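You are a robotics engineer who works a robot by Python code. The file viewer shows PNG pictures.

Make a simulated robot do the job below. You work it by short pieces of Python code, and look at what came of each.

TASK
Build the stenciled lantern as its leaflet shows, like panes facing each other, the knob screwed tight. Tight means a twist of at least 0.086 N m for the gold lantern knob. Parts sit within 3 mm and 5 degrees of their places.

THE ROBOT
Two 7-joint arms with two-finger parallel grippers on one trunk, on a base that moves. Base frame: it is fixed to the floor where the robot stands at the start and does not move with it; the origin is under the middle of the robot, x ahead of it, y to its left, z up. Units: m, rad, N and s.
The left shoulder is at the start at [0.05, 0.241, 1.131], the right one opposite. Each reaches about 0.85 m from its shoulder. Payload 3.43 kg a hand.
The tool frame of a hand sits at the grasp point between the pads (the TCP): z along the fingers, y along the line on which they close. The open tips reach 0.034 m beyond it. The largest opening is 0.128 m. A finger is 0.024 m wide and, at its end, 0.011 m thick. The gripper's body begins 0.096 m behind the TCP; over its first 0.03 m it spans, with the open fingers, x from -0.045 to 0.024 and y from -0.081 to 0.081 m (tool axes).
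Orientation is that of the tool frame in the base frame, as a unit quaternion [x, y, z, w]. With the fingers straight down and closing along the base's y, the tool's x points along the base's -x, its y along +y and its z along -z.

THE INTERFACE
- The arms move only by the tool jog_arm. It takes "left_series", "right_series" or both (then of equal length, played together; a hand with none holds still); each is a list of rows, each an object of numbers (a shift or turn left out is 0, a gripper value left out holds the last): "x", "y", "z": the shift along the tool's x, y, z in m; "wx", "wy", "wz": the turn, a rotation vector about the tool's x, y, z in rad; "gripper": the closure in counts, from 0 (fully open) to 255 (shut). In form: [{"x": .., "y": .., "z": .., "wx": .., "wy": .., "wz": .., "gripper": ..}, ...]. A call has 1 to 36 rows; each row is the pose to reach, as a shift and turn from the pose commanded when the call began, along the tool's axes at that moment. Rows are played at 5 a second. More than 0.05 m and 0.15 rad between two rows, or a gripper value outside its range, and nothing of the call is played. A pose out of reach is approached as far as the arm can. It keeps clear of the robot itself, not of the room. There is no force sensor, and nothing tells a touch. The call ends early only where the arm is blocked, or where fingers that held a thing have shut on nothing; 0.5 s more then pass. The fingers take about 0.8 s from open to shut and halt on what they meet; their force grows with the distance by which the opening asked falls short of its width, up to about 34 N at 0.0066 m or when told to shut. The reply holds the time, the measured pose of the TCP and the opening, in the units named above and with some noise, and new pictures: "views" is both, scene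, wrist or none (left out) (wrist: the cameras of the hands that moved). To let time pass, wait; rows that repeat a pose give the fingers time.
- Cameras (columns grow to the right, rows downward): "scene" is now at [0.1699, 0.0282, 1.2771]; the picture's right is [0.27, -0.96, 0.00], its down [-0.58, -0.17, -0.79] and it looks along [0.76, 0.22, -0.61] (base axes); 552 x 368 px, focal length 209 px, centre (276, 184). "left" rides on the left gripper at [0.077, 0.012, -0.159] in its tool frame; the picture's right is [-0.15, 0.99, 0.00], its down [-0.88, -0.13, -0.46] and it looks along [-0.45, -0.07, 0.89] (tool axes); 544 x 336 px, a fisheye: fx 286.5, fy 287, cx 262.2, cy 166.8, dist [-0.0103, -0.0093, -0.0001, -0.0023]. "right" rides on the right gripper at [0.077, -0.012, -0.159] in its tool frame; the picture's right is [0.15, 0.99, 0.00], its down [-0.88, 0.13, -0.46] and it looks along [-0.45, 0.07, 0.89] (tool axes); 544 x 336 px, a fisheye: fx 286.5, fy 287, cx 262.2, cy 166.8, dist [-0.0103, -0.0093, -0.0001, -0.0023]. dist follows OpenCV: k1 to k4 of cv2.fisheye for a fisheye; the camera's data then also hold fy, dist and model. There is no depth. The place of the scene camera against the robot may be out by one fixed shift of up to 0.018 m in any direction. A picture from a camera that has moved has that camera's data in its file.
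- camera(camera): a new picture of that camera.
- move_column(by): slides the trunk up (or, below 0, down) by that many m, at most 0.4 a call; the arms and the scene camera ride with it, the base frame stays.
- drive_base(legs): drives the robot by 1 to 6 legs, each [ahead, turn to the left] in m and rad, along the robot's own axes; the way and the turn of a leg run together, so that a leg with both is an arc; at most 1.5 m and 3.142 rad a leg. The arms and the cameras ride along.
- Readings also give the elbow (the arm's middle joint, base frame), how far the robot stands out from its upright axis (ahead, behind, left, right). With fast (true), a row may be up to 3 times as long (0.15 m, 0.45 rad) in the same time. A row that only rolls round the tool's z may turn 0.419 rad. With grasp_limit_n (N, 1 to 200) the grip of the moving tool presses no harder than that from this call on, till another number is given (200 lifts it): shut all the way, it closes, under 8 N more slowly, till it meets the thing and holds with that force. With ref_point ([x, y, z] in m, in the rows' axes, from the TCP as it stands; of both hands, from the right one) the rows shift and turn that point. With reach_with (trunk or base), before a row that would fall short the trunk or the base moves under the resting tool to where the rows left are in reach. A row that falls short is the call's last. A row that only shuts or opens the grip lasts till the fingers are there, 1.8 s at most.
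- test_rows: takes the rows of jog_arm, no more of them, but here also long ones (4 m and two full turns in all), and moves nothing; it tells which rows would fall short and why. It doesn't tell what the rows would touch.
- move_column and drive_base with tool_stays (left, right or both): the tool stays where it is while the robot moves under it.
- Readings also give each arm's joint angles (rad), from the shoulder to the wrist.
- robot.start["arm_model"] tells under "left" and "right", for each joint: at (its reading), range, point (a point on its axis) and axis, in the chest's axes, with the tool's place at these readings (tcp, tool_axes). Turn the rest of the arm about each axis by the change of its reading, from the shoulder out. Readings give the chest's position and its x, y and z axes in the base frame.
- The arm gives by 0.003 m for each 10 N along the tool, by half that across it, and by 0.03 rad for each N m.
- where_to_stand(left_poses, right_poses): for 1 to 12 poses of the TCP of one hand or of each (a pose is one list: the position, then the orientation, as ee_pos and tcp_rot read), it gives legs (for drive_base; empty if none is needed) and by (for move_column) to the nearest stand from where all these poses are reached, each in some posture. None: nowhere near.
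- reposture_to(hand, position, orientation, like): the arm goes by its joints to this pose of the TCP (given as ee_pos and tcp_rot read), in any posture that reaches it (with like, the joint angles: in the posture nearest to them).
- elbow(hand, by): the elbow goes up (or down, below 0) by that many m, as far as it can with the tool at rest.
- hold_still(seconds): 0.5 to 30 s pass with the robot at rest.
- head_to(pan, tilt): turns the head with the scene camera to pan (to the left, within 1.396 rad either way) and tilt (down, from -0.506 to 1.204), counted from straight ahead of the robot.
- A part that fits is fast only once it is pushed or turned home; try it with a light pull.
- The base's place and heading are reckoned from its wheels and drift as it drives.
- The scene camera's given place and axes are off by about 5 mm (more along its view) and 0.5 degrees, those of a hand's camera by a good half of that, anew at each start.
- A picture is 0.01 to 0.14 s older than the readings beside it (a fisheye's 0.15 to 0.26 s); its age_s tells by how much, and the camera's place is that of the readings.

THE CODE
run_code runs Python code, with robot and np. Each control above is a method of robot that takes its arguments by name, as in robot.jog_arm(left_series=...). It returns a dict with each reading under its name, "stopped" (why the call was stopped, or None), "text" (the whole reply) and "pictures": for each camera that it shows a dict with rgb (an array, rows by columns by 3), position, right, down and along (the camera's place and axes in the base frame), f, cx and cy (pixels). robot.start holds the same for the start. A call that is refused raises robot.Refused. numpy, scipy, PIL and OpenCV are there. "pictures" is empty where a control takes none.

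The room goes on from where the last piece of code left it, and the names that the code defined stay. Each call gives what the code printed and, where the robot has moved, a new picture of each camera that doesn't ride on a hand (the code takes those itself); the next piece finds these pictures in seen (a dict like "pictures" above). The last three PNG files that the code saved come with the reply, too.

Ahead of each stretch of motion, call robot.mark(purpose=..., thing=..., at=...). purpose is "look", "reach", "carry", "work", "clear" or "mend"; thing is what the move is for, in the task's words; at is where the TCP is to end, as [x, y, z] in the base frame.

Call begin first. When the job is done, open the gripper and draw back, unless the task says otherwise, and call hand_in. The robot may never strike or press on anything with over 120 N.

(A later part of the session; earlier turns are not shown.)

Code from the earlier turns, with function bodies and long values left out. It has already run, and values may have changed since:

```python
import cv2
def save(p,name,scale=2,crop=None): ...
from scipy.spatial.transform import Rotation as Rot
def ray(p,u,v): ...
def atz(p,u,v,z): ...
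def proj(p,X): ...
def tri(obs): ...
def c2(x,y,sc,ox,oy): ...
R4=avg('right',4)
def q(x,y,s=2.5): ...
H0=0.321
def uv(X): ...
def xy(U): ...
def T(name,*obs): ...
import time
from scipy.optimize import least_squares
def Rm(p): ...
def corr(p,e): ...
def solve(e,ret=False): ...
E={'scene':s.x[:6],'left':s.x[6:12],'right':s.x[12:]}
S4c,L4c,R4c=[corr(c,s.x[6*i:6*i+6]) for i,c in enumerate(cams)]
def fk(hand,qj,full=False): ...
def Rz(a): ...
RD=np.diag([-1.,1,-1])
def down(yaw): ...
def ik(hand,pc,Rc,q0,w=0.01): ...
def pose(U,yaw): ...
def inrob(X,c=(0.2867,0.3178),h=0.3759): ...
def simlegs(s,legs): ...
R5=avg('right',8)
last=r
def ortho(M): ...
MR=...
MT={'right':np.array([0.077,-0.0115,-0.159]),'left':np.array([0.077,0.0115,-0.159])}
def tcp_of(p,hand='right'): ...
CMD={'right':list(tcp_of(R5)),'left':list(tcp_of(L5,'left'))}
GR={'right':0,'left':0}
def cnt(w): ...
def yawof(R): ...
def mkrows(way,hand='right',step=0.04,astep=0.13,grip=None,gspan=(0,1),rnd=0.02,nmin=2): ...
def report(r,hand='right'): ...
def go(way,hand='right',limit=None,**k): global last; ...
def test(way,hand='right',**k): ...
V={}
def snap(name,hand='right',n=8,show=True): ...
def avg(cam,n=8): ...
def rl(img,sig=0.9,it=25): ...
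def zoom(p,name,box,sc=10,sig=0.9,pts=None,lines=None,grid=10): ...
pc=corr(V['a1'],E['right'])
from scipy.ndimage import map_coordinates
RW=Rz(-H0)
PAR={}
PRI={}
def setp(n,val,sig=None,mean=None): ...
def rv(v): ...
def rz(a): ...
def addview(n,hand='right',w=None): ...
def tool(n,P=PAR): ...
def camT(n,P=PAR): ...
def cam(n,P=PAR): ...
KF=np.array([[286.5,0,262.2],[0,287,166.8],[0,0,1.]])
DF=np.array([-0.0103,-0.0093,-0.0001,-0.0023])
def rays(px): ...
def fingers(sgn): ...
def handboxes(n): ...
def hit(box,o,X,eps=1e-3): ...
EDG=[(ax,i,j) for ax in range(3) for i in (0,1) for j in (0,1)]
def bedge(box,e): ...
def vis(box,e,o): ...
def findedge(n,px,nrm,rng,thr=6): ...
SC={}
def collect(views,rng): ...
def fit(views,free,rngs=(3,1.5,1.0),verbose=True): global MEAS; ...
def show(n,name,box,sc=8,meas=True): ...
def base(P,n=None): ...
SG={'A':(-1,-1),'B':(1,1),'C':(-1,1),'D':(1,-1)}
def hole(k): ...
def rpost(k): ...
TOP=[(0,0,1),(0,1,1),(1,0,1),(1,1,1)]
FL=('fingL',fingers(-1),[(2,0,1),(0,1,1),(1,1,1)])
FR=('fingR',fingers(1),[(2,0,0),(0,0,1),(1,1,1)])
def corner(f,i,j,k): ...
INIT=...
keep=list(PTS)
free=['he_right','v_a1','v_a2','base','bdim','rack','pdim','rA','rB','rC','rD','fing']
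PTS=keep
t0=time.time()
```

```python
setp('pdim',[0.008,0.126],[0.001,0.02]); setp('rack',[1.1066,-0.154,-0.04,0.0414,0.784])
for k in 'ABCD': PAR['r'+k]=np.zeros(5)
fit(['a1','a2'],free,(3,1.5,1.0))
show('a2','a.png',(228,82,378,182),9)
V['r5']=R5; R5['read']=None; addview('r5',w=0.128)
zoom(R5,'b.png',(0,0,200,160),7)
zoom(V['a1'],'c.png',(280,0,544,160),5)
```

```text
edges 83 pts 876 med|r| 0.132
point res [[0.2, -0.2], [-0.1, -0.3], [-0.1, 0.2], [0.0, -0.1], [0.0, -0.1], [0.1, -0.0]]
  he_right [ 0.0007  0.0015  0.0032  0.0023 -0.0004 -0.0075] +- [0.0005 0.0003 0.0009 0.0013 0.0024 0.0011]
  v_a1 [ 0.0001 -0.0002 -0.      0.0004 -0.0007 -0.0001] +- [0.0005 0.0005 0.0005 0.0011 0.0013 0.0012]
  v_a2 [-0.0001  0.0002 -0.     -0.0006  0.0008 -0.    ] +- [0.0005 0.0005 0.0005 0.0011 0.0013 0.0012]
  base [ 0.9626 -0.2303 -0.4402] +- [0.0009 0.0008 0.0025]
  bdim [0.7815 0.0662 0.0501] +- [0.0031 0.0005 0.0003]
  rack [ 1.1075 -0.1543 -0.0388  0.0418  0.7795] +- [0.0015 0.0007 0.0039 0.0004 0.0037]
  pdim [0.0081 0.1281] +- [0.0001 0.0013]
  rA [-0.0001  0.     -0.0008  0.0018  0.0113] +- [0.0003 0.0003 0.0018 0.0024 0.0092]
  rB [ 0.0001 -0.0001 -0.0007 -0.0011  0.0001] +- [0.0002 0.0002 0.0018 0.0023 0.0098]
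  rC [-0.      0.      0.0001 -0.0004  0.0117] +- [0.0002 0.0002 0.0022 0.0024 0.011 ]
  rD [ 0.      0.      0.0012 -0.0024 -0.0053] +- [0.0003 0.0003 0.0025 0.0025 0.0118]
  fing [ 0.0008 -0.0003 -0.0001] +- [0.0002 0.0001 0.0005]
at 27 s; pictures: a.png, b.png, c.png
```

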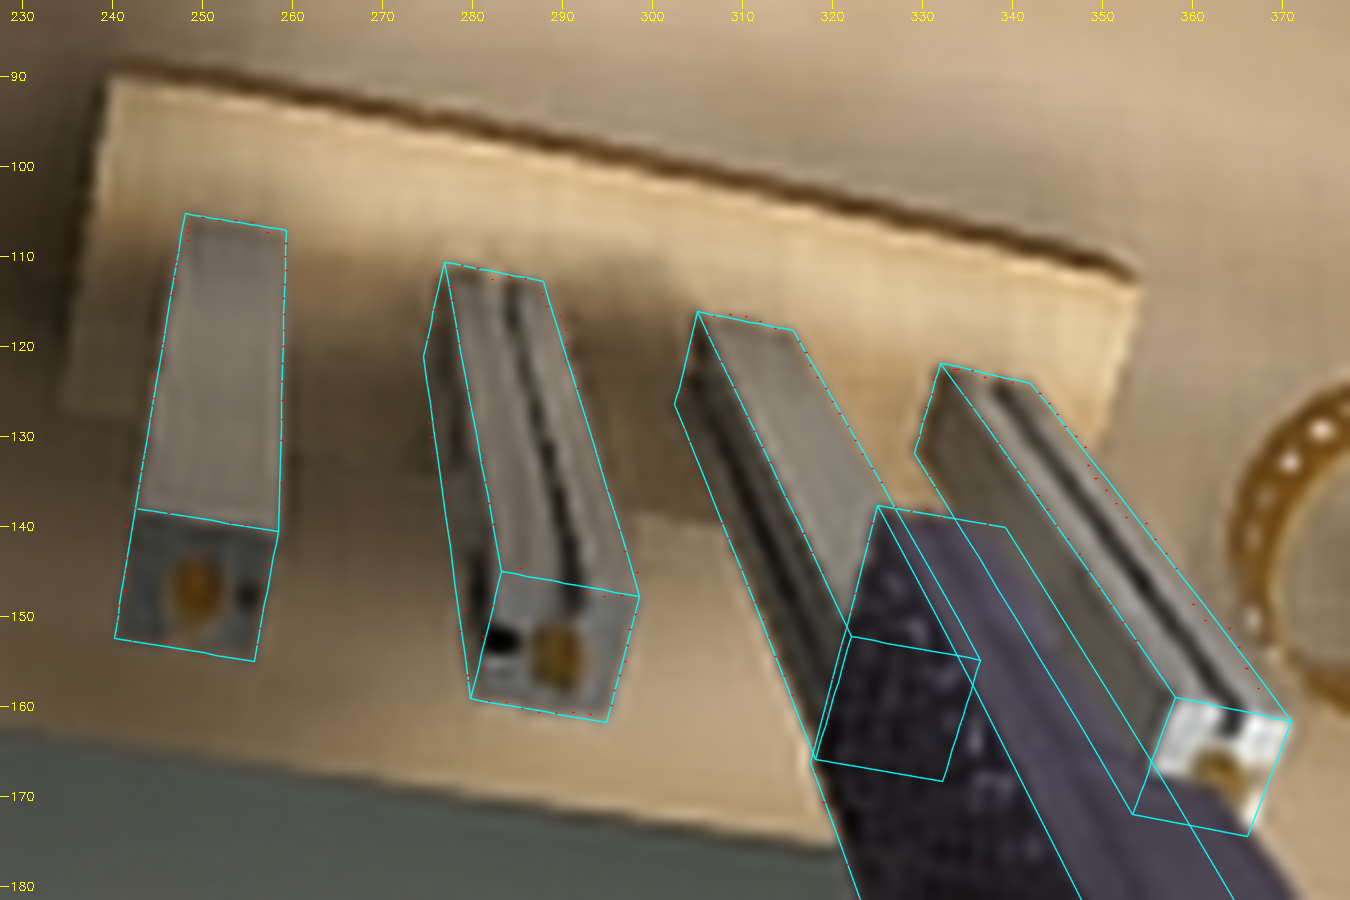

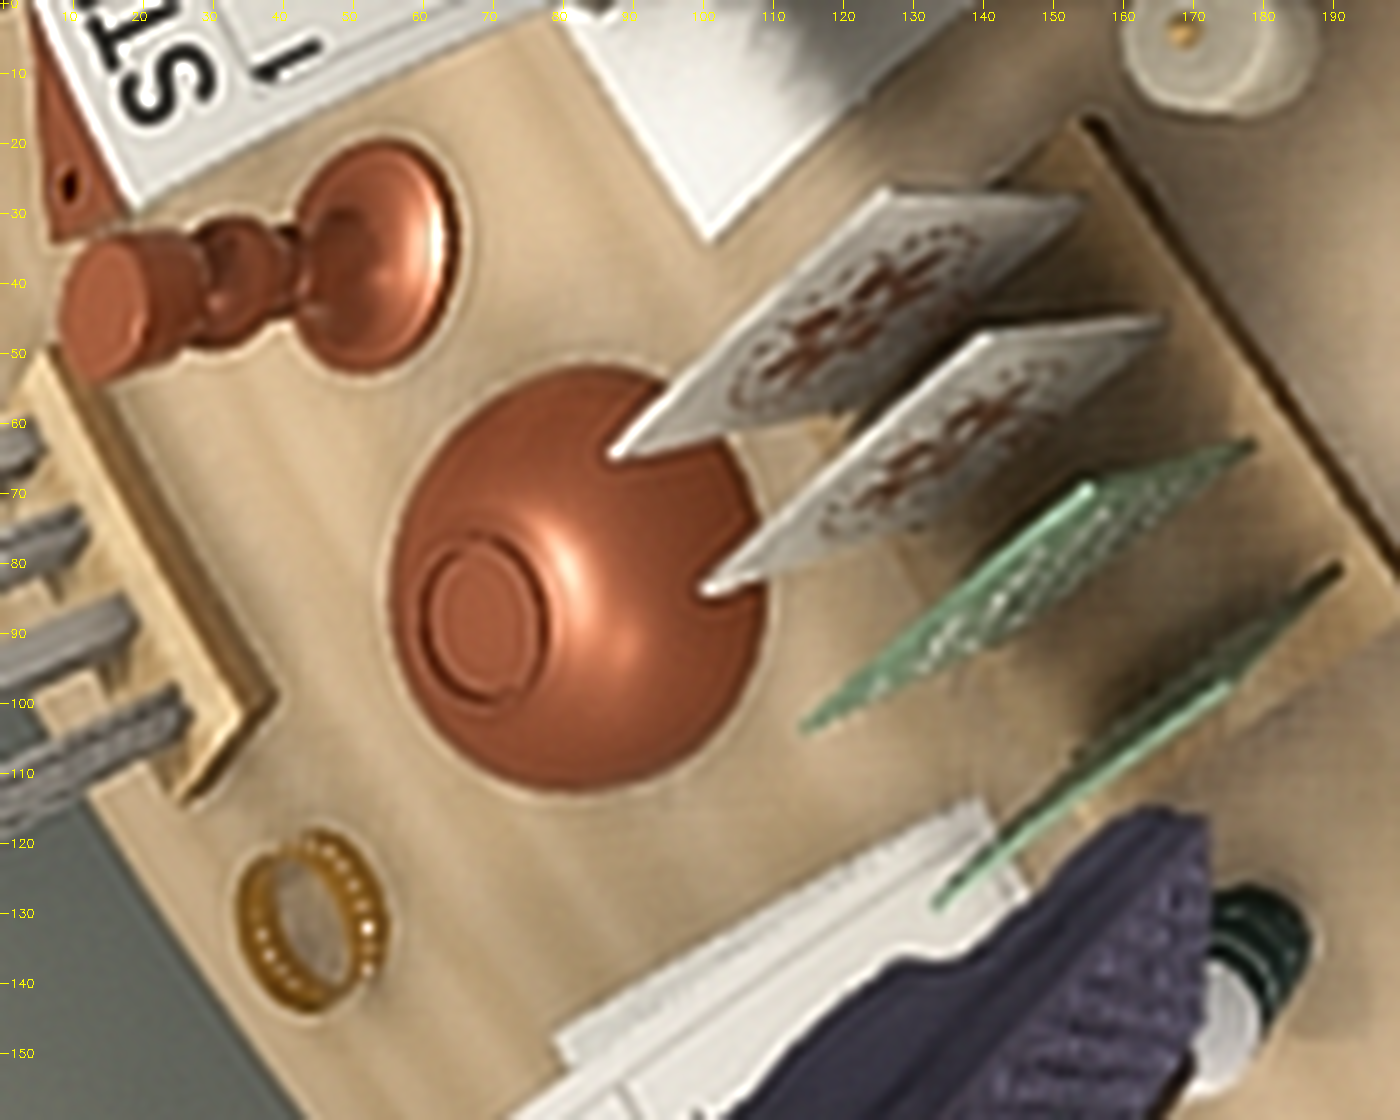

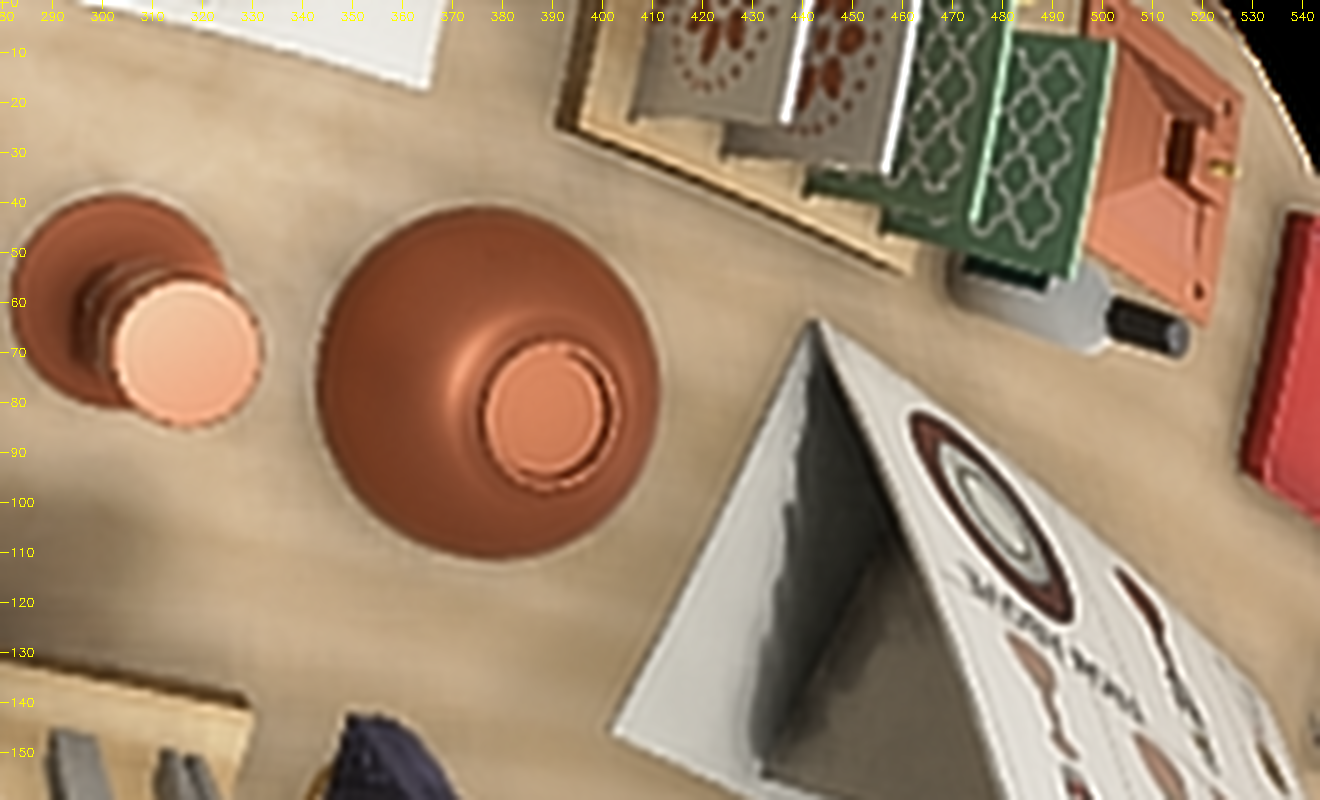

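```python
LM=[]
def landmark(name,obs,sig=0.5):
    X,_=tri([(cam(n),*px) for n,px in obs.items()]); setp('L'+name,X); 
    if 'L'+name not in LM: LM.append('L'+name)
    for n,px in obs.items(): PTS.append((n,(lambda P,n_,k='L'+name:P[k]),np.array(px,float),sig))
landmark('foot',{'r5':(100.9,34.3),'a1':(365.3,17.7)})
landmark('bowl',{'r5':(68.3,88.3),'a1':(389.3,82.6),'a2':(424.3,38.2)})
landmark('stick',{'r5':(14.3,43.5),'a1':(317,70.4)})
landmark('w2',{'r5':(86.8,64.8),'a1':(437,24.3)})
landmark('w1',{'r5':(99.7,84.3),'a1':(456.7,34.2)})
landmark('g2',{'r5':(114.2,104),'a1':(474.6,44.2)})
landmark('g1',{'r5':(132.7,129.6),'a1':(494,55)})
landmark('g1n',{'r5':(175.2,97),'a1':(502.3,7.6)})
landmark('vfoot',{'r5':(78.7,148.2),'a1':(402,146.3),'a2':(434.2,121.7)})
landmark('rackc',{'r5':(33.9,102.3),'a1':(330.3,141.8),'a2':(354.3,113)})
PTS.append(('r5',hole('B'),np.array((9.6,26.2)),0.5))
SC['r5']=[(k,rpost(k),'sil') for k in 'ABCD']
PRI['bdim'][1][2]=0.0002
fit(['a1','a2','r5'],free+['v_r5']+LM,(0,2,1.0))
```

```text
edges 88 pts 707 med|r| 0.177
point res [[0.3, -0.2], [-0.0, -0.3], [0.0, 0.3], [0.1, 0.0], [-0.1, -0.0], [0.1, 0.0], [0.0, -0.1], [0.0, 0.1], [-0.1, 0.0], [0.2, -0.1], [-0.1, 0.1], [0.0, -0.0], [0.0, 0.0], [0.0, -0.1], [0.0, 0.1], [0.0, -0.2], [0.1, 0.2], [-0.0, 0.2], [-0.1, -0.2], [0.1, -0.3], [0.1, 0.3], [0.0, -0.0], [0.0, 0.0], [0.1, -0.3], [0.1, -0.1], [0.1, 0.3], [0.2, -1.0], [0.4, 0.5], [0.0, 0.2], [0.1, -0.6]]
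  he_right [ 0.     -0.001  -0.0017  0.0029  0.0027 -0.0036] +- [0.0006 0.0004 0.0012 0.0016 0.0024 0.0011]
  v_a1 [ 0.0003 -0.0002 -0.      0.0006 -0.0009 -0.0013] +- [0.0005 0.0004 0.0005 0.0012 0.0012 0.001 ]
  v_a2 [-0.0002  0.0002  0.0002 -0.0009  0.001  -0.0003] +- [0.0005 0.0005 0.0005 0.0012 0.0012 0.0012]
  base [ 0.9617 -0.2331 -0.4442] +- [0.0009 0.0007 0.0025]
  bdim [0.7873 0.0661 0.05  ] +- [0.0021 0.0002 0.0002]
  rack [ 1.1058 -0.1542 -0.045   0.0403  0.7877] +- [0.0011 0.0007 0.004  0.0002 0.002 ]
  pdim [0.0081 0.1275] +- [0.     0.0008]
  rA [ 0.0001 -0.0003  0.0065  0.0024 -0.0001] +- [0.0003 0.0003 0.0022 0.0024 0.0107]
  rB [ 0.0001  0.0003  0.0026 -0.0016  0.0034] +- [0.0002 0.0002 0.0021 0.0024 0.0108]
  rC [-0.0003  0.0002 -0.0072  0.0001 -0.0403] +- [0.0002 0.0002 0.0024 0.0024 0.0123]
  rD [ 0.0001 -0.0002  0.004  -0.0035 -0.0056] +- [0.0003 0.0003 0.0025 0.0025 0.0117]
  fing [-0.0005 -0.0006  0.0001] +- [0.0003 0.0001 0.0005]
  v_r5 [-0.0001  0.     -0.0002  0.0001  0.0004  0.0012] +- [0.0006 0.0006 0.0006 0.0014 0.0013 0.0011]
  Lfoot [0.8501 0.0071 0.7686] +- [0.0011 0.001  0.0025]
  Lbowl [0.9491 0.0531 0.8241] +- [0.001  0.001  0.0021]
  Lstick [ 0.9503 -0.0851  0.8909] +- [0.001  0.0008 0.0022]
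  Lw2 [0.8391 0.0733 0.8954] +- [0.001  0.0009 0.0019]
  Lw1 [0.8403 0.1127 0.8954] +- [0.001  0.0009 0.0019]
  Lg2 [0.8411 0.1531 0.8949] +- [0.001  0.001  0.0019]
  Lg1 [0.8417 0.2032 0.8956] +- [0.0011 0.001  0.002 ]
  Lg1n [0.7525 0.2055 0.8954] +- [0.001  0.001  0.0021]
  Lvfoot [1.0723 0.1506 0.7669] +- [0.0014 0.0014 0.0024]
  Lrackc [ 1.0839 -0.01    0.7865] +- [0.0013 0.0011 0.0026]
at 27 s; pictures: none, as the robot has not moved
```

```python
for k,v in dict(he_right=[0.0007,0.0015,0.0032,0.0023,-0.0004,-0.0075],v_a1=[0.0001,-0.0002,0,0.0004,-0.0007,-0.0001],v_a2=[-0.0001,0.0002,0,-0.0006,0.0008,0],base=[0.9626,-0.2303,-0.4402],bdim=[0.7815,0.0662,0.0501],rack=[1.1075,-0.1543,-0.0388,0.0418,0.7795],pdim=[0.0081,0.1281],fing=[0.0008,-0.0003,0],v_r5=[0]*6).items(): PAR[k]=np.array(v,float)
for k in 'ABCD': PAR['r'+k]=np.zeros(5)
SC['r5']=[]
fit(['a1','a2','r5'],free+['v_r5']+LM,(1.5,1.0))
show('a2','a.png',(130,100,400,260),5)
```

```text
edges 81 pts 852 med|r| 0.133
point res [[0.2, -0.1], [-0.2, -0.3], [-0.0, 0.2], [0.1, -0.1], [0.0, -0.1], [0.1, -0.0], [-0.0, 0.0], [-0.0, -0.0], [-0.1, 0.3], [-0.0, -0.1], [-0.1, -0.1], [-0.0, 0.3], [-0.1, -0.2], [-0.0, 0.0], [-0.0, -0.0], [0.0, -0.1], [0.0, 0.1], [-0.1, 0.2], [-0.1, -0.2], [0.1, -0.2], [0.1, 0.2], [0.0, -0.1], [0.0, 0.1], [0.0, -0.1], [-0.1, -0.1], [0.1, 0.1], [0.2, -0.7], [0.2, 0.4], [0.1, 0.1], [-0.1, -0.1]]
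  he_right [ 0.0006  0.0014  0.0032  0.0018  0.0003 -0.0077] +- [0.0005 0.0003 0.0009 0.0012 0.0022 0.001 ]
  v_a1 [ 0.0001 -0.0002  0.0001  0.0005 -0.0009 -0.0002] +- [0.0005 0.0004 0.0005 0.0011 0.0012 0.0011]
  v_a2 [-0.      0.0003  0.     -0.0004  0.0007 -0.0001] +- [0.0005 0.0004 0.0005 0.0011 0.0012 0.0012]
  base [ 0.9625 -0.2301 -0.44  ] +- [0.0008 0.0006 0.0024]
  bdim [0.7815 0.0662 0.0501] +- [0.0019 0.0003 0.0002]
  rack [ 1.1074 -0.1541 -0.0383  0.0418  0.7797] +- [0.0012 0.0006 0.0038 0.0003 0.0027]
  pdim [0.0081 0.128 ] +- [0.0001 0.0011]
  rA [-0.0001  0.     -0.0002  0.0019  0.0099] +- [0.0003 0.0003 0.0019 0.0023 0.0105]
  rB [ 0.0001 -0.0001 -0.0002 -0.0008 -0.0003] +- [0.0002 0.0002 0.0018 0.0023 0.0098]
  rC [-0.0001  0.      0.0005 -0.0002  0.0115] +- [0.0002 0.0002 0.0021 0.0024 0.011 ]
  rD [ 0.      0.      0.0018 -0.0021 -0.004 ] +- [0.0003 0.0003 0.0025 0.0025 0.0118]
  fing [ 0.0008 -0.0003 -0.0001] +- [0.0002 0.0001 0.0005]
  v_r5 [-0.0001 -0.0001 -0.0001 -0.0003  0.0006 -0.0003] +- [0.0006 0.0006 0.0006 0.0014 0.0013 0.0012]
  Lfoot [0.8493 0.01   0.7626] +- [0.0011 0.001  0.0023]
  Lbowl [0.9484 0.0564 0.8184] +- [0.0009 0.001  0.0018]
  Lstick [ 0.9499 -0.082   0.8851] +- [0.0009 0.0008 0.0021]
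  Lw2 [0.8378 0.076  0.89  ] +- [0.0009 0.0009 0.0017]
  Lw1 [0.8388 0.1154 0.8902] +- [0.001  0.0009 0.0017]
  Lg2 [0.8395 0.1558 0.8898] +- [0.001  0.001  0.0017]
  Lg1 [0.8398 0.2059 0.8906] +- [0.0011 0.001  0.0018]
  Lg1n [0.7506 0.2079 0.8901] +- [0.001  0.001  0.0019]
  Lvfoot [1.0715 0.1545 0.7619] +- [0.0013 0.0014 0.0022]
  Lrackc [ 1.0839 -0.0061  0.7809] +- [0.0013 0.0011 0.0024]
at 27 s; pictures: a.png
```

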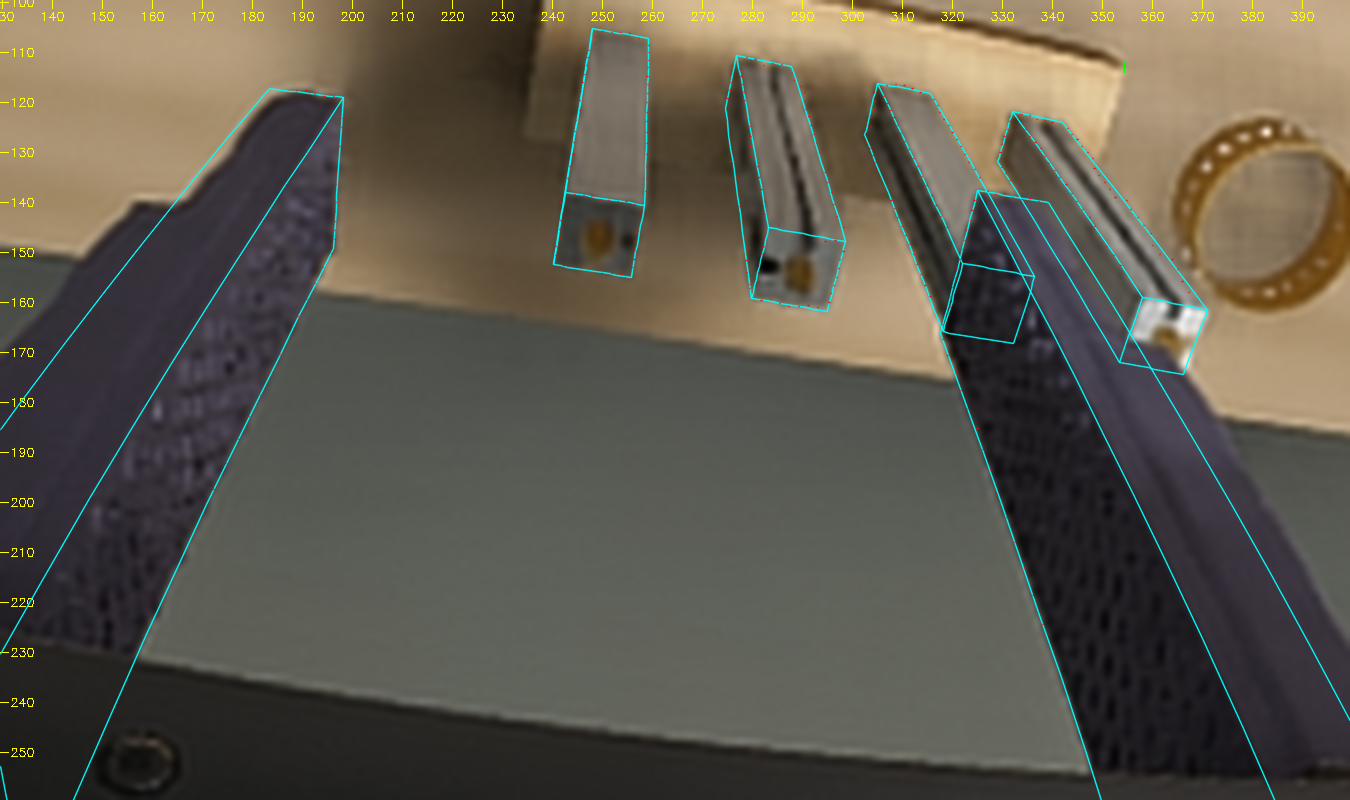

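```python
def ptop(k):
    R,c,lo,hi=rpost(k)(PAR); return c+np.array([0,0,hi[2]])
tA=ptop('A'); yR=PAR['rack'][2]; print(tA)
robot.mark(purpose='reach',thing='first lantern post',at=list(xy(tA+[0,0,0.007])))
r=go([(tA+[0,0,0.075],yR),(tA+[0,0,0.048],yR)],grip=cnt(0.028),step=0.03); p=snap('a3',n=16,show=False); addview('a3')
SC['a3']=[('base',base,TOP)]+[(k,rpost(k),'all') for k in 'ABCD']+[FL,FR]
fit(['a3'],['v_a3'],(2.5,1.2))
show('a3','a.png',(170,0,400,260),5); print(tool('a3')[1])
```

```text
[ 1.1073 -0.154   0.9078]
t 28.3 stop None tcp [ 1.1085 -0.1541  0.9553] ypr [-0.0381 -0.0013 -0.0043] w 0.0276 
   elbow [ 0.8256 -0.254   1.2185] q [1.405, 1.471, -1.51, 1.049, -1.538, 1.471, -2.683] chest [0.3513 0.0329 1.2282]
a3 cam-tcp [ 1.1067 -0.1536  0.9565] [-0.0411 -0.0007 -0.0029] cmd [ 1.1073 -0.154   0.9558] [-0.0383  0.     -0.    ]
edges 41 pts 475 med|r| 0.171
  v_a3 [-0.      0.0007  0.0002 -0.0005  0.0042 -0.0001] +- [0.0001 0.0001 0.0002 0.0007 0.0007 0.0006]
[ 1.1076 -0.1532  0.9561]
at 28 s; pictures: scene, a.png
```

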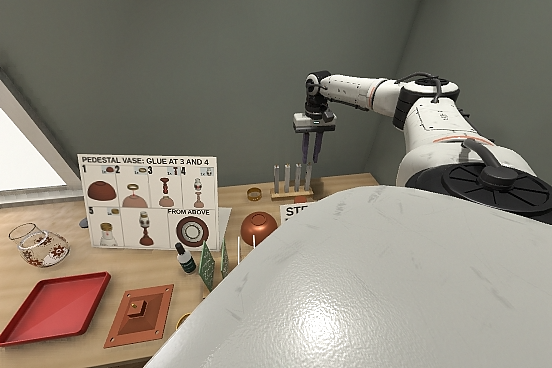

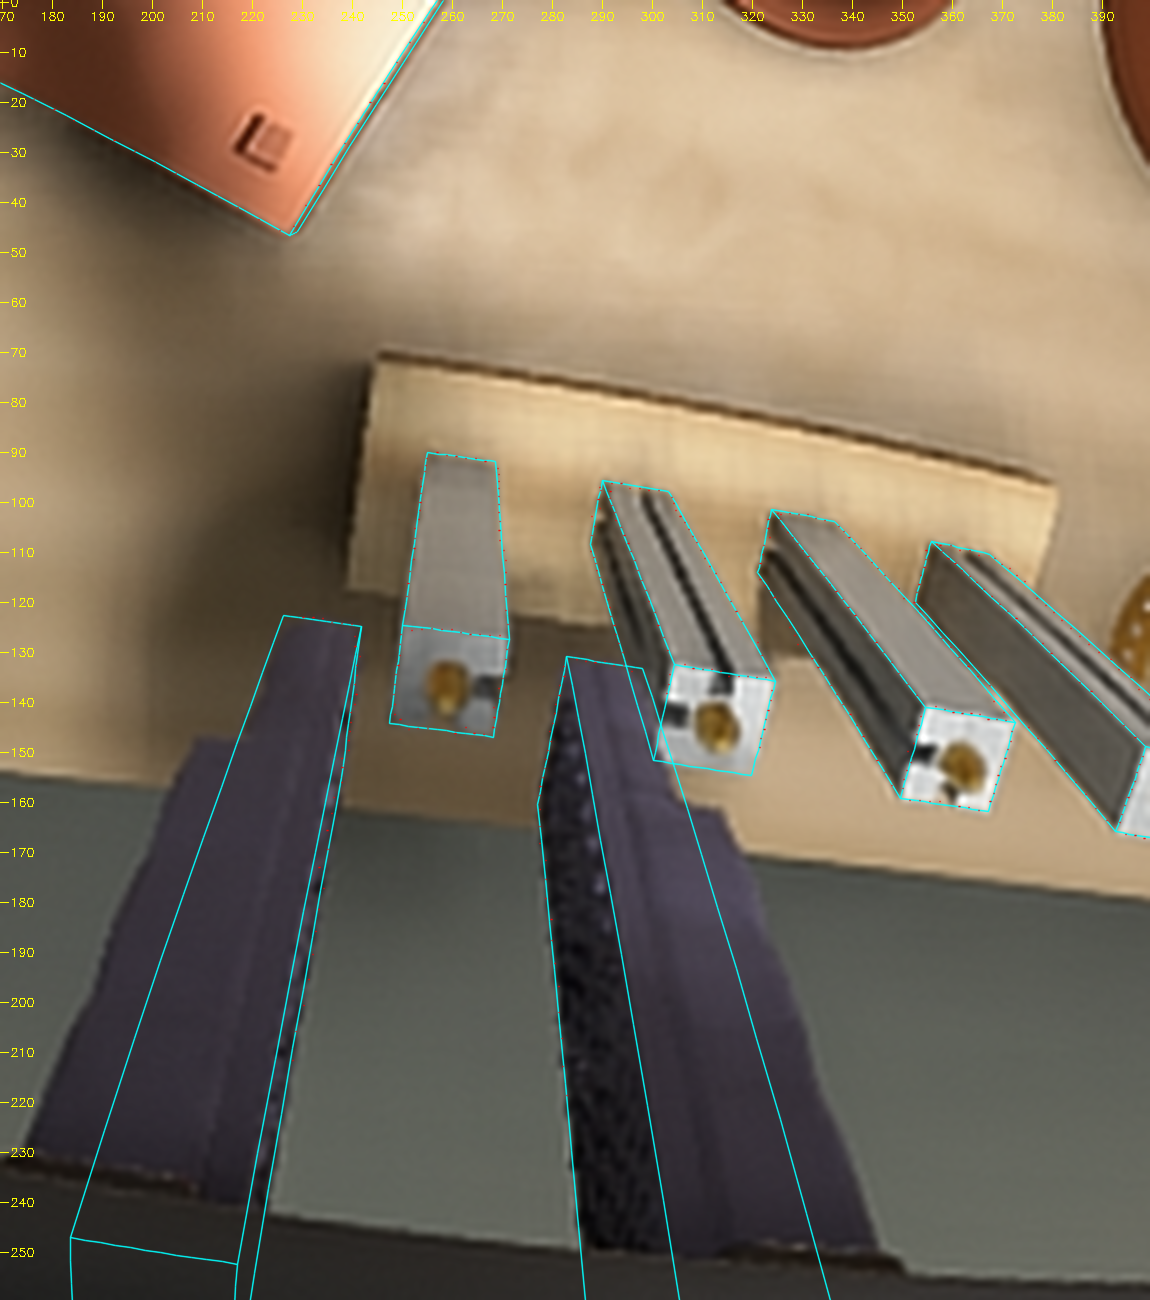

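```python
PTS.append(('a3',hole('B'),np.array((222.6,28.1)),0.4))
fit(['a1','a2','r5','a3'],free+['v_r5','v_a3']+LM,(1.5,1.0),verbose=False)
for k in ['he_right','base','bdim','rack','pdim','v_a3','v_a2','v_a1']: print(k,PAR[k])
tA=ptop('A'); yR=PAR['rack'][2]; print(tA,tool('a3')[1])
def grip(g,hand='right',limit=None,n=1):
    global last
    kw={hand+'_series':[{'gripper':float(g)}]*n}
    if limit: kw['grasp_limit_n']=limit
    r=robot.jog_arm(**kw); GR[hand]=g; last=r; report(r,hand); return r
r=go([(tA+[0,0,0.008],yR)],step=0.025)
r=grip(255); p=snap('a4',n=16,show=False); addview('a4')
zoom(p,'a.png',(170,0,400,260),5)
```

```text
he_right [-0.      0.0014  0.0034  0.0017  0.0029 -0.0083]
base [ 0.9625 -0.2305 -0.4404]
bdim [0.7808 0.0662 0.0501]
rack [ 1.1076 -0.1542 -0.0379  0.0418  0.7785]
pdim [0.0081 0.1287]
v_a3 [-0.0002  0.0004  0.0002 -0.0007  0.0024 -0.0001]
v_a2 [ 0.      0.0001 -0.0001 -0.0006 -0.0003 -0.0001]
v_a1 [ 0.0003 -0.0004  0.      0.0003 -0.0019 -0.0002]
[ 1.1074 -0.1542  0.9072] [ 1.1074 -0.1535  0.9561]
t 29.2 stop None tcp [ 1.1093 -0.1545  0.9144] ypr [-0.0381 -0.0013 -0.0043] w 0.0276 
   elbow [ 0.8312 -0.2511  1.2138] q [1.307, 1.445, -1.548, 1.019, -1.477, 1.351, -2.697] chest [0.3517 0.033  1.2281]
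t 30.0 stop None tcp [ 1.1091 -0.1544  0.9146] ypr [-0.0381 -0.0032 -0.0047] w 0.015 
   elbow [ 0.8312 -0.2511  1.2138] q [1.307, 1.447, -1.548, 1.019, -1.477, 1.351, -2.695] chest [0.3515 0.0331 1.2281]
a4 cam-tcp [ 1.1082 -0.1528  0.9136] [-0.0388 -0.003  -0.0039] cmd [ 1.1074 -0.1542  0.9152] [-0.0379  0.     -0.    ]
at 30 s; pictures: scene, a.png
```

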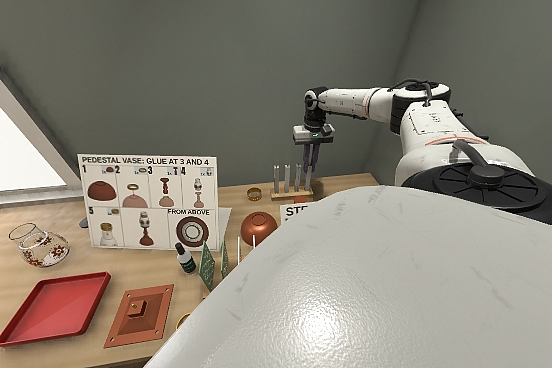

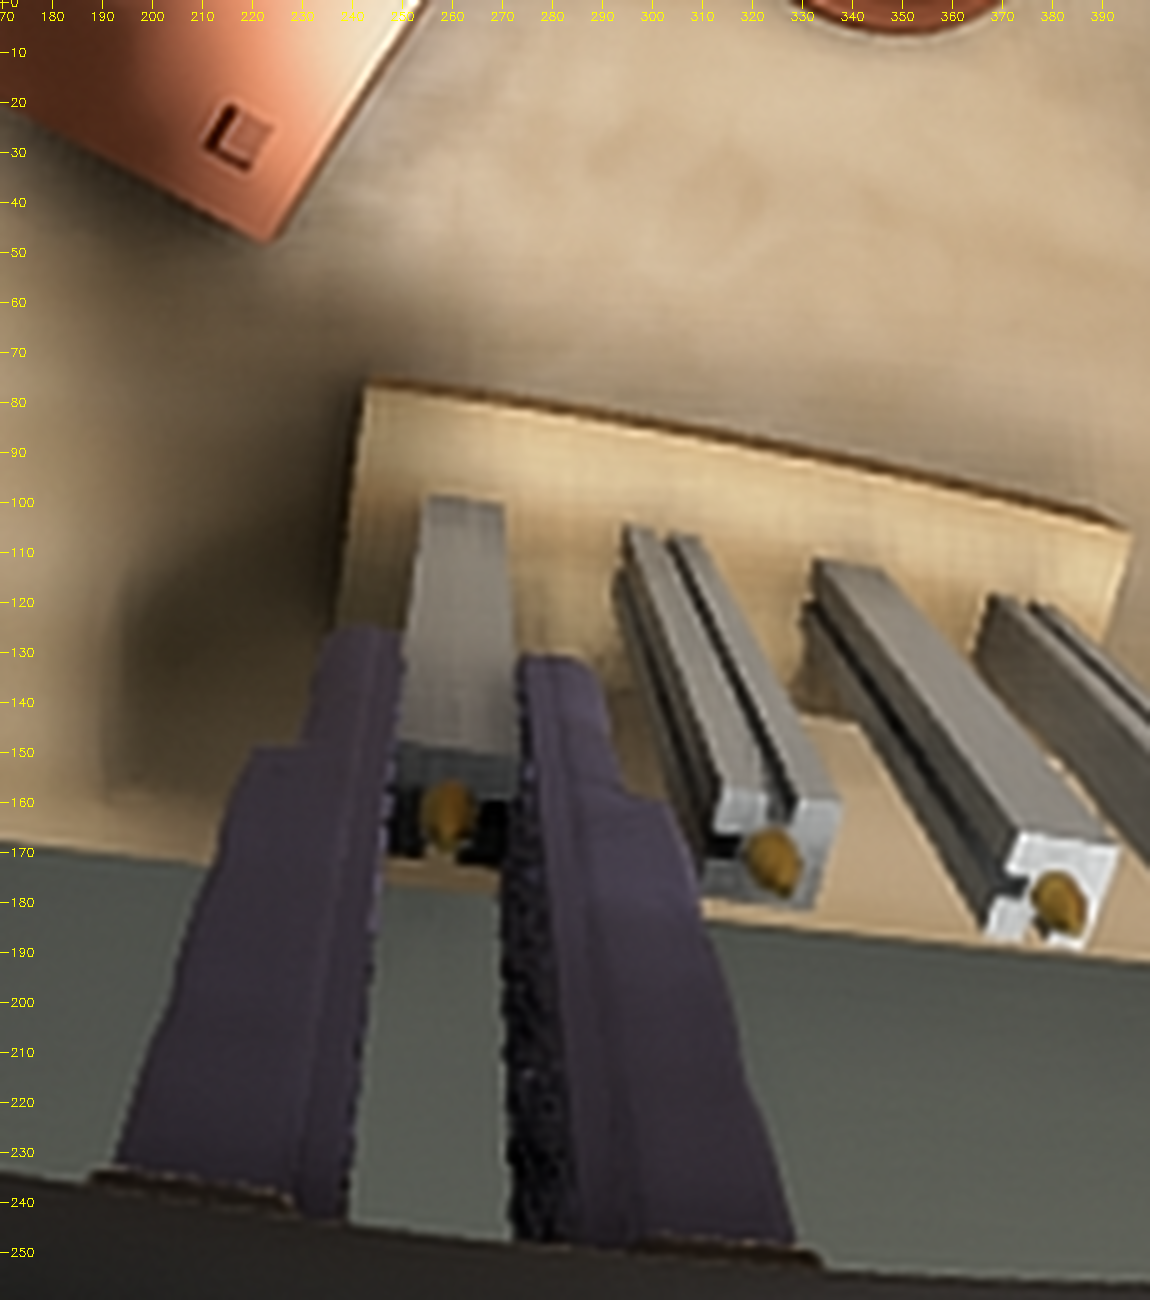

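```python
def held(key,dim):
    def f(P,n):
        R,t=tool(n,P); h=P[key]; lo,hi=dim(P); return R@rv(h[3:])@RD,t+R@h[:3],lo,hi
    return f
postdim=lambda P:(np.array([-P['pdim'][0],-P['pdim'][0],0]),np.array([P['pdim'][0],P['pdim'][0],P['pdim'][1]]))
SC['a4']=[('base',base,TOP)]+[(k,rpost(k),'all') for k in 'BCD']
fit(['a4'],['v_a4'],(3,1.2))
def inithold(key,n,box,zs=0.0003):
    R,t=tool(n); Rb,c,_,_=box; setp(key,np.r_[R.T@(c-t),Rot.from_matrix(R.T@Rb@RD).as_rotvec()*[1,1,0]],[.002,.002,zs,.02,.02,.005])
inithold('hA','a4',rpost('A')(PAR)); print(PAR['hA'])
SC['a4'].append(('hA',held('hA',postdim),'all')); fit(['a4'],['hA'],(2,1.0))
V['r4']=R4;R4['read']=None;addview('r4',w=0.128); PAR['v_r4'][:2]=[0.002,0.001]
print('leaf TL',tri([(cam('r5'),18.8,29.8),(cam('r4'),106.3,150.6)]))
for x,y in [(0,322),(130,349)]: print(atz(cam('r4'),*q(x,y),1.04))
print(proj(S4c,[R4['position']])*2.5)
```

```text
edges 27 pts 340 med|r| 0.161
  v_a4 [-0.0016 -0.0005 -0.0011  0.0004 -0.0016 -0.0007] +- [0.0001 0.0001 0.0001 0.0007 0.0008 0.0007]
[ 0.0003  0.0004  0.1345 -0.0038  0.006  -0.    ]
edges 34 pts 403 med|r| 0.126
  hA [ 0.0003  0.0005  0.1345 -0.0065  0.0059 -0.0027] +- [0.0002 0.0001 0.0003 0.0027 0.0014 0.0044]
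leaf TL (array([0.8166, 0.0064, 1.0157]), [0.0014, 0.0014])
[ 0.8048 -0.1585  1.04  ]
[ 0.8038 -0.0556  1.04  ]
[[940.2169 423.2239]]
at 30 s; pictures: none, as the robot has not moved
```

```python
def toolfor(key,Rt,ct):
    h=PAR[key]; R=Rt@RD@rv(h[3:]).T; return np.array(ct)-R@h[:3],R
def W(R): return RW.T@R
def cmd(hand='right'): return uv(CMD[hand][0]),RW@CMD[hand][1]
c0,Rc0=cmd()
tgt,Rt=toolfor('hA',rz(PAR['base'][2]),hole('A')(PAR)); print(tgt,yawof(W(Rt)))
robot.mark(purpose='carry',thing='first lantern post',at=list(xy(tgt)))
r=go([(c0+[0,0,0.012],W(Rc0))],step=0.012) if False else None
way=[(c0+[0,0,0.05],W(Rc0)),(tgt+[0.01,0.005,0.055],W(Rt)),(tgt+[0,0,0.028],W(Rt))]
r=go(way,step=0.028,rnd=0.018)
p=snap('a5',n=16,show=False); addview('a5')
SC['a5']=[('base',base,TOP),('hA',held('hA',postdim),'all')]
fit(['a5'],['v_a5','hA'],(3,1.5,1.0))
show('a5','a.png',(190,30,420,260),5); save(p,'b.png',2)
```

```text
[ 0.8955 -0.2539  0.9154] [-0.4431 -0.0025 -0.0084]
t 32.9 stop None tcp [ 0.8958 -0.2527  0.9418] ypr [-0.4411 -0.0015 -0.0071] w 0.0149 
   elbow [ 0.6372 -0.3892  1.245 ] q [1.475, 2.239, -1.709, 1.96, -1.606, 1.354, -2.136] chest [0.3517 0.0331 1.2298]
a5 cam-tcp [ 0.8964 -0.2537  0.943 ] [-0.4398 -0.0016 -0.0086] cmd [ 0.8955 -0.2539  0.9434] [-0.4431 -0.0025 -0.0084]
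edges 11 pts 136 med|r| 0.133
  v_a5 [ 0.0001 -0.001  -0.0003 -0.0012  0.0002 -0.0005] +- [0.0003 0.0003 0.0004 0.0013 0.0014 0.0014]
  hA [ 0.0007  0.0002  0.1346 -0.0022  0.0096 -0.0032] +- [0.0002 0.0001 0.0003 0.0028 0.0016 0.0046]
at 33 s; pictures: scene, a.png, b.png
```

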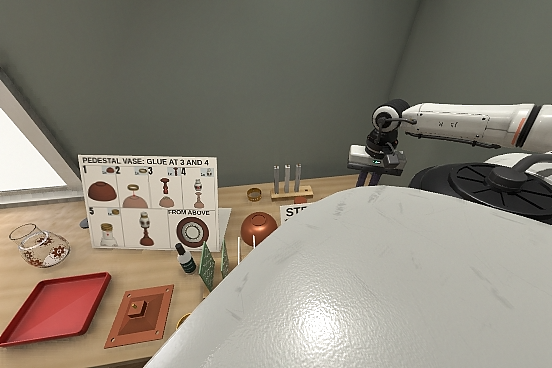

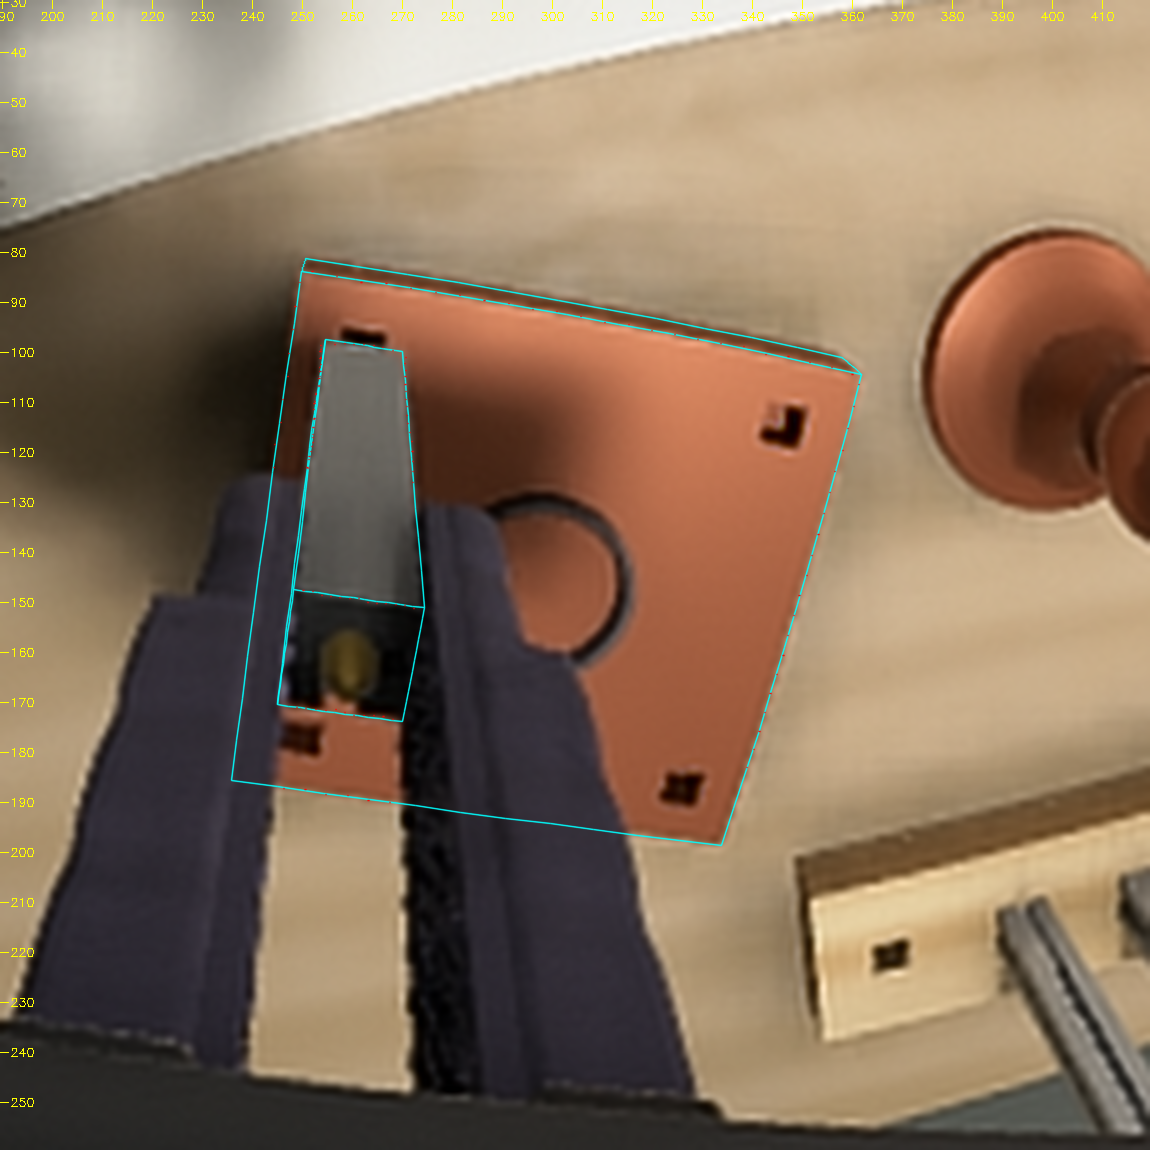

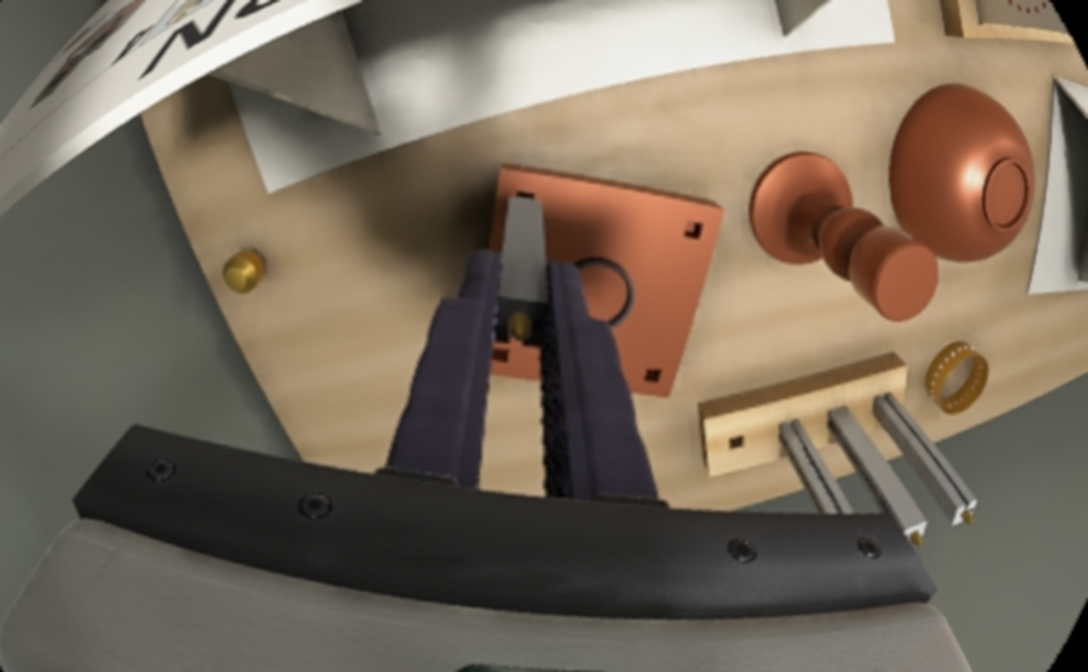

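```python
PTS+= [('a5',hole('C'),np.array((346.3,114.6)),0.3),('a5',hole('B'),np.array((325.9,187.2)),0.3),('a4',hole('B'),np.array((217.4,27)),0.4)]
SC['a5']=[('base',base,TOP),('hA',held('hA',postdim),'all')]+[(k,rpost(k),'sil') for k in 'BCD']+[FL,FR]
SC['a4']=[('base',base,TOP)]+[(k,rpost(k),'all') for k in 'BCD']+[('A',rpost('A'),None)]
PTS.append(('a5',(lambda P,n:P['Lfoot']),np.array(q(893,41,2)),0.7))
ALLV=['a1','a2','r5','a3','a4','a5']
GF=['he_right','base','bdim','rack','pdim','rA','rB','rC','rD','fing']
fit(ALLV,GF+['v_'+n for n in ALLV]+LM+['hA'],(2,1.0),verbose=False)
for k in ['he_right','base','bdim','rack','pdim','hA']+['v_'+n for n in ALLV]: print(k,PAR[k])
print('rack hole',atz(cam('a5'),367.7,220.7,PAR['rack'][4]),rpost('A')(PAR)[1])
print('grasp height',tool('a4')[1][2]-PAR['rack'][4])
def err(n,key,ct,Rt):
    R,c,_,_=held(key,postdim)(PAR,n); print('part-target',(c-ct)*1000,'mm rot',Rot.from_matrix(R@Rt.T).as_rotvec(),' tool-cmd',(tool(n)[1]-cmd()[0])*1000,Rot.from_matrix(tool(n)[0]@cmd()[1].T).as_rotvec()); return c-ct
e=err('a5','hA',hole('A')(PAR),rz(PAR['base'][2]))
print('knob',tri([(cam('a1'),106.3,7),(cam('a5'),*q(242,272,2))]))
zoom(V['a5'],'a.png',(100,115,145,155),20); zoom(V['a5'],'b.png',(430,225,500,285),14)
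```

```text
he_right [ 0.0002  0.0014  0.0035  0.0018  0.0011 -0.008 ]
base [ 0.9631 -0.2301 -0.4403]
bdim [0.7818 0.0661 0.0501]
rack [ 1.1076 -0.154  -0.0374  0.0416  0.7806]
pdim [0.0081 0.1282]
hA [ 0.0005  0.0002  0.1345 -0.0011  0.0102 -0.0028]
v_a1 [ 0.0005 -0.0002  0.      0.0005 -0.0018 -0.0001]
v_a2 [ 0.0002  0.0004  0.     -0.0007 -0.0002  0.0002]
v_r5 [-0.     -0.     -0.0001 -0.0003  0.0004 -0.0001]
v_a3 [ 0.0001  0.0007  0.0005 -0.0004  0.0032  0.0003]
v_a4 [-0.0012 -0.0002 -0.0006  0.0003 -0.0009 -0.0002]
v_a5 [ 0.0004 -0.0007 -0.     -0.0004 -0.0003 -0.0015]
rack hole [ 1.1072 -0.1542  0.7806] [ 1.1075 -0.1539  0.7806]
grasp height 0.13298350734034348
part-target [ 0.0398 -0.7142 26.0688] mm rot [-0.0036  0.0068  0.0019]  tool-cmd [ 1.1215  0.0275 -0.9965] [-0.0006  0.0006  0.0018]
knob (array([ 0.8858, -0.4484,  0.7699]), [0.0003, 0.0003])
at 33 s; pictures: a.png, b.png
```

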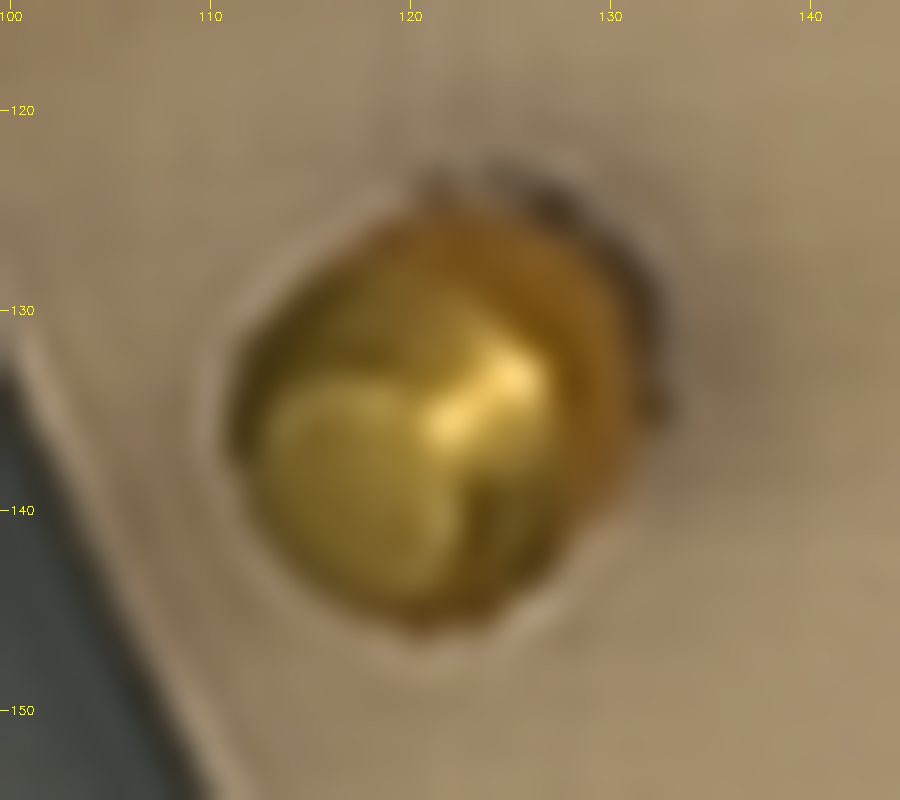

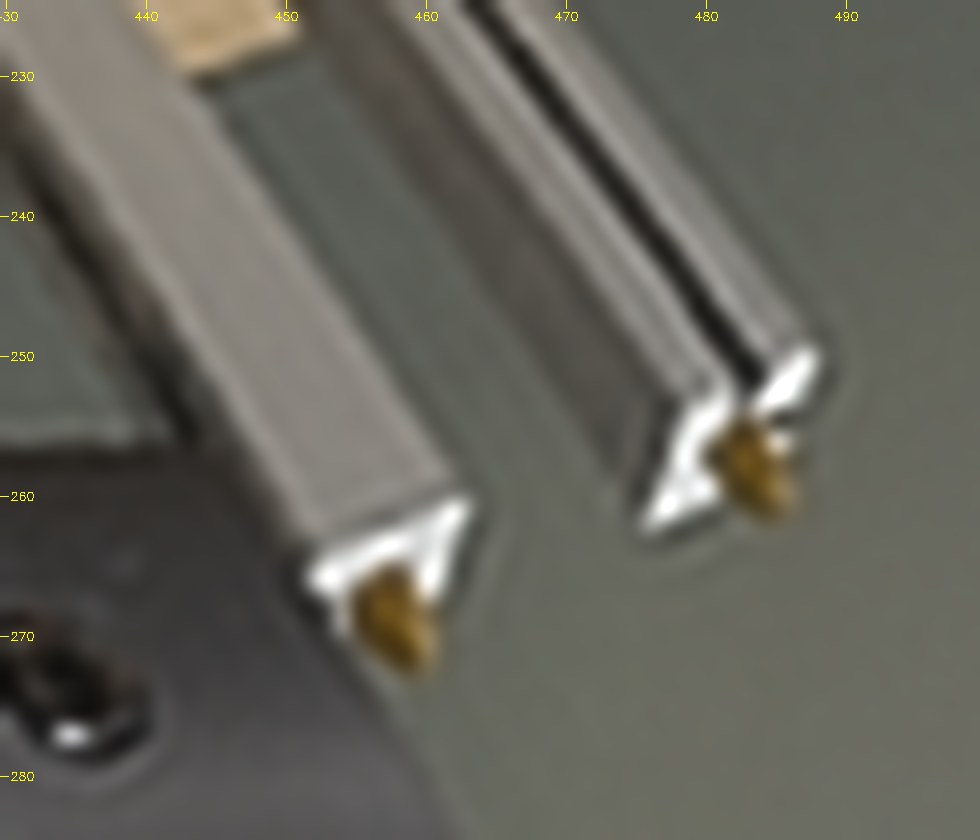

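```python
PRI['hA'][0][2]=tool('a4')[1][2]-PAR['rack'][4]; fit(['a5'],['v_a5','hA'],(1.5,1.0),verbose=False)
hA=hole('A')(PAR); RB=rz(PAR['base'][2])
e=err('a5','hA',hA,RB)
def corrected(n,boxf,ct,Rt,gain=1.0):
    """commanded pose that would bring the held part from its seen pose to the target"""
    R,c,_,_=boxf(PAR,n); dR=rv(gain*Rot.from_matrix(Rt@R.T).as_rotvec()); p,Rc=cmd()
    return ct+dR@(p-c),dR@Rc
seat,Rs=corrected('a5',held('hA',postdim),hA,RB,0.7); print(seat)
r=go([(seat+[0,0,0.018],W(Rs)),(seat,W(Rs))],step=0.007,rnd=0.003)
p=snap('a6',n=16,show=False); addview('a6')
SC['a6']=[('base',base,TOP),('hA',held('hA',postdim),'all')]+[(k,rpost(k),'sil') for k in 'BCD']
fit(['a6'],['v_a6','hA'],(3,1.5,1.0)); e=err('a6','hA',hA,RB)
show('a6','a.png',(190,30,420,260),5)
```

```text
part-target [-0.2825 -0.5501 27.5204] mm rot [-0.004   0.0041  0.0022]  tool-cmd [ 1.1334  0.0236 -1.0059] [-0.0006  0.0006  0.0019]
[ 0.8954 -0.2537  0.9159]
t 34.6 stop None tcp [ 0.8969 -0.2534  0.9171] ypr [-0.4391 -0.0059 -0.0067] w 0.0149 
   elbow [ 0.6407 -0.3885  1.2434] q [1.468, 2.22, -1.794, 1.95, -1.637, 1.262, -2.122] chest [0.3515 0.0328 1.2298]
a6 cam-tcp [ 0.8962 -0.2519  0.9163] [-0.4421 -0.0081 -0.0072] cmd [ 0.8954 -0.2537  0.9159] [-0.4446 -0.0054 -0.0056]
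edges 22 pts 198 med|r| 0.128
  v_a6 [-0.0006  0.0001 -0.0016 -0.0032  0.0029  0.0015] +- [0.0002 0.0002 0.0003 0.0011 0.0012 0.0006]
  hA [ 0.0003  0.0001  0.1331 -0.001   0.0038 -0.0022] +- [0.0002 0.0001 0.0003 0.0028 0.0015 0.0045]
part-target [-0.134   0.2565  0.2428] mm rot [-0.0079 -0.0022  0.002 ]  tool-cmd [ 0.556   1.1318 -0.7679] [-0.0049  0.0002  0.004 ]
at 35 s; pictures: scene, a.png
```

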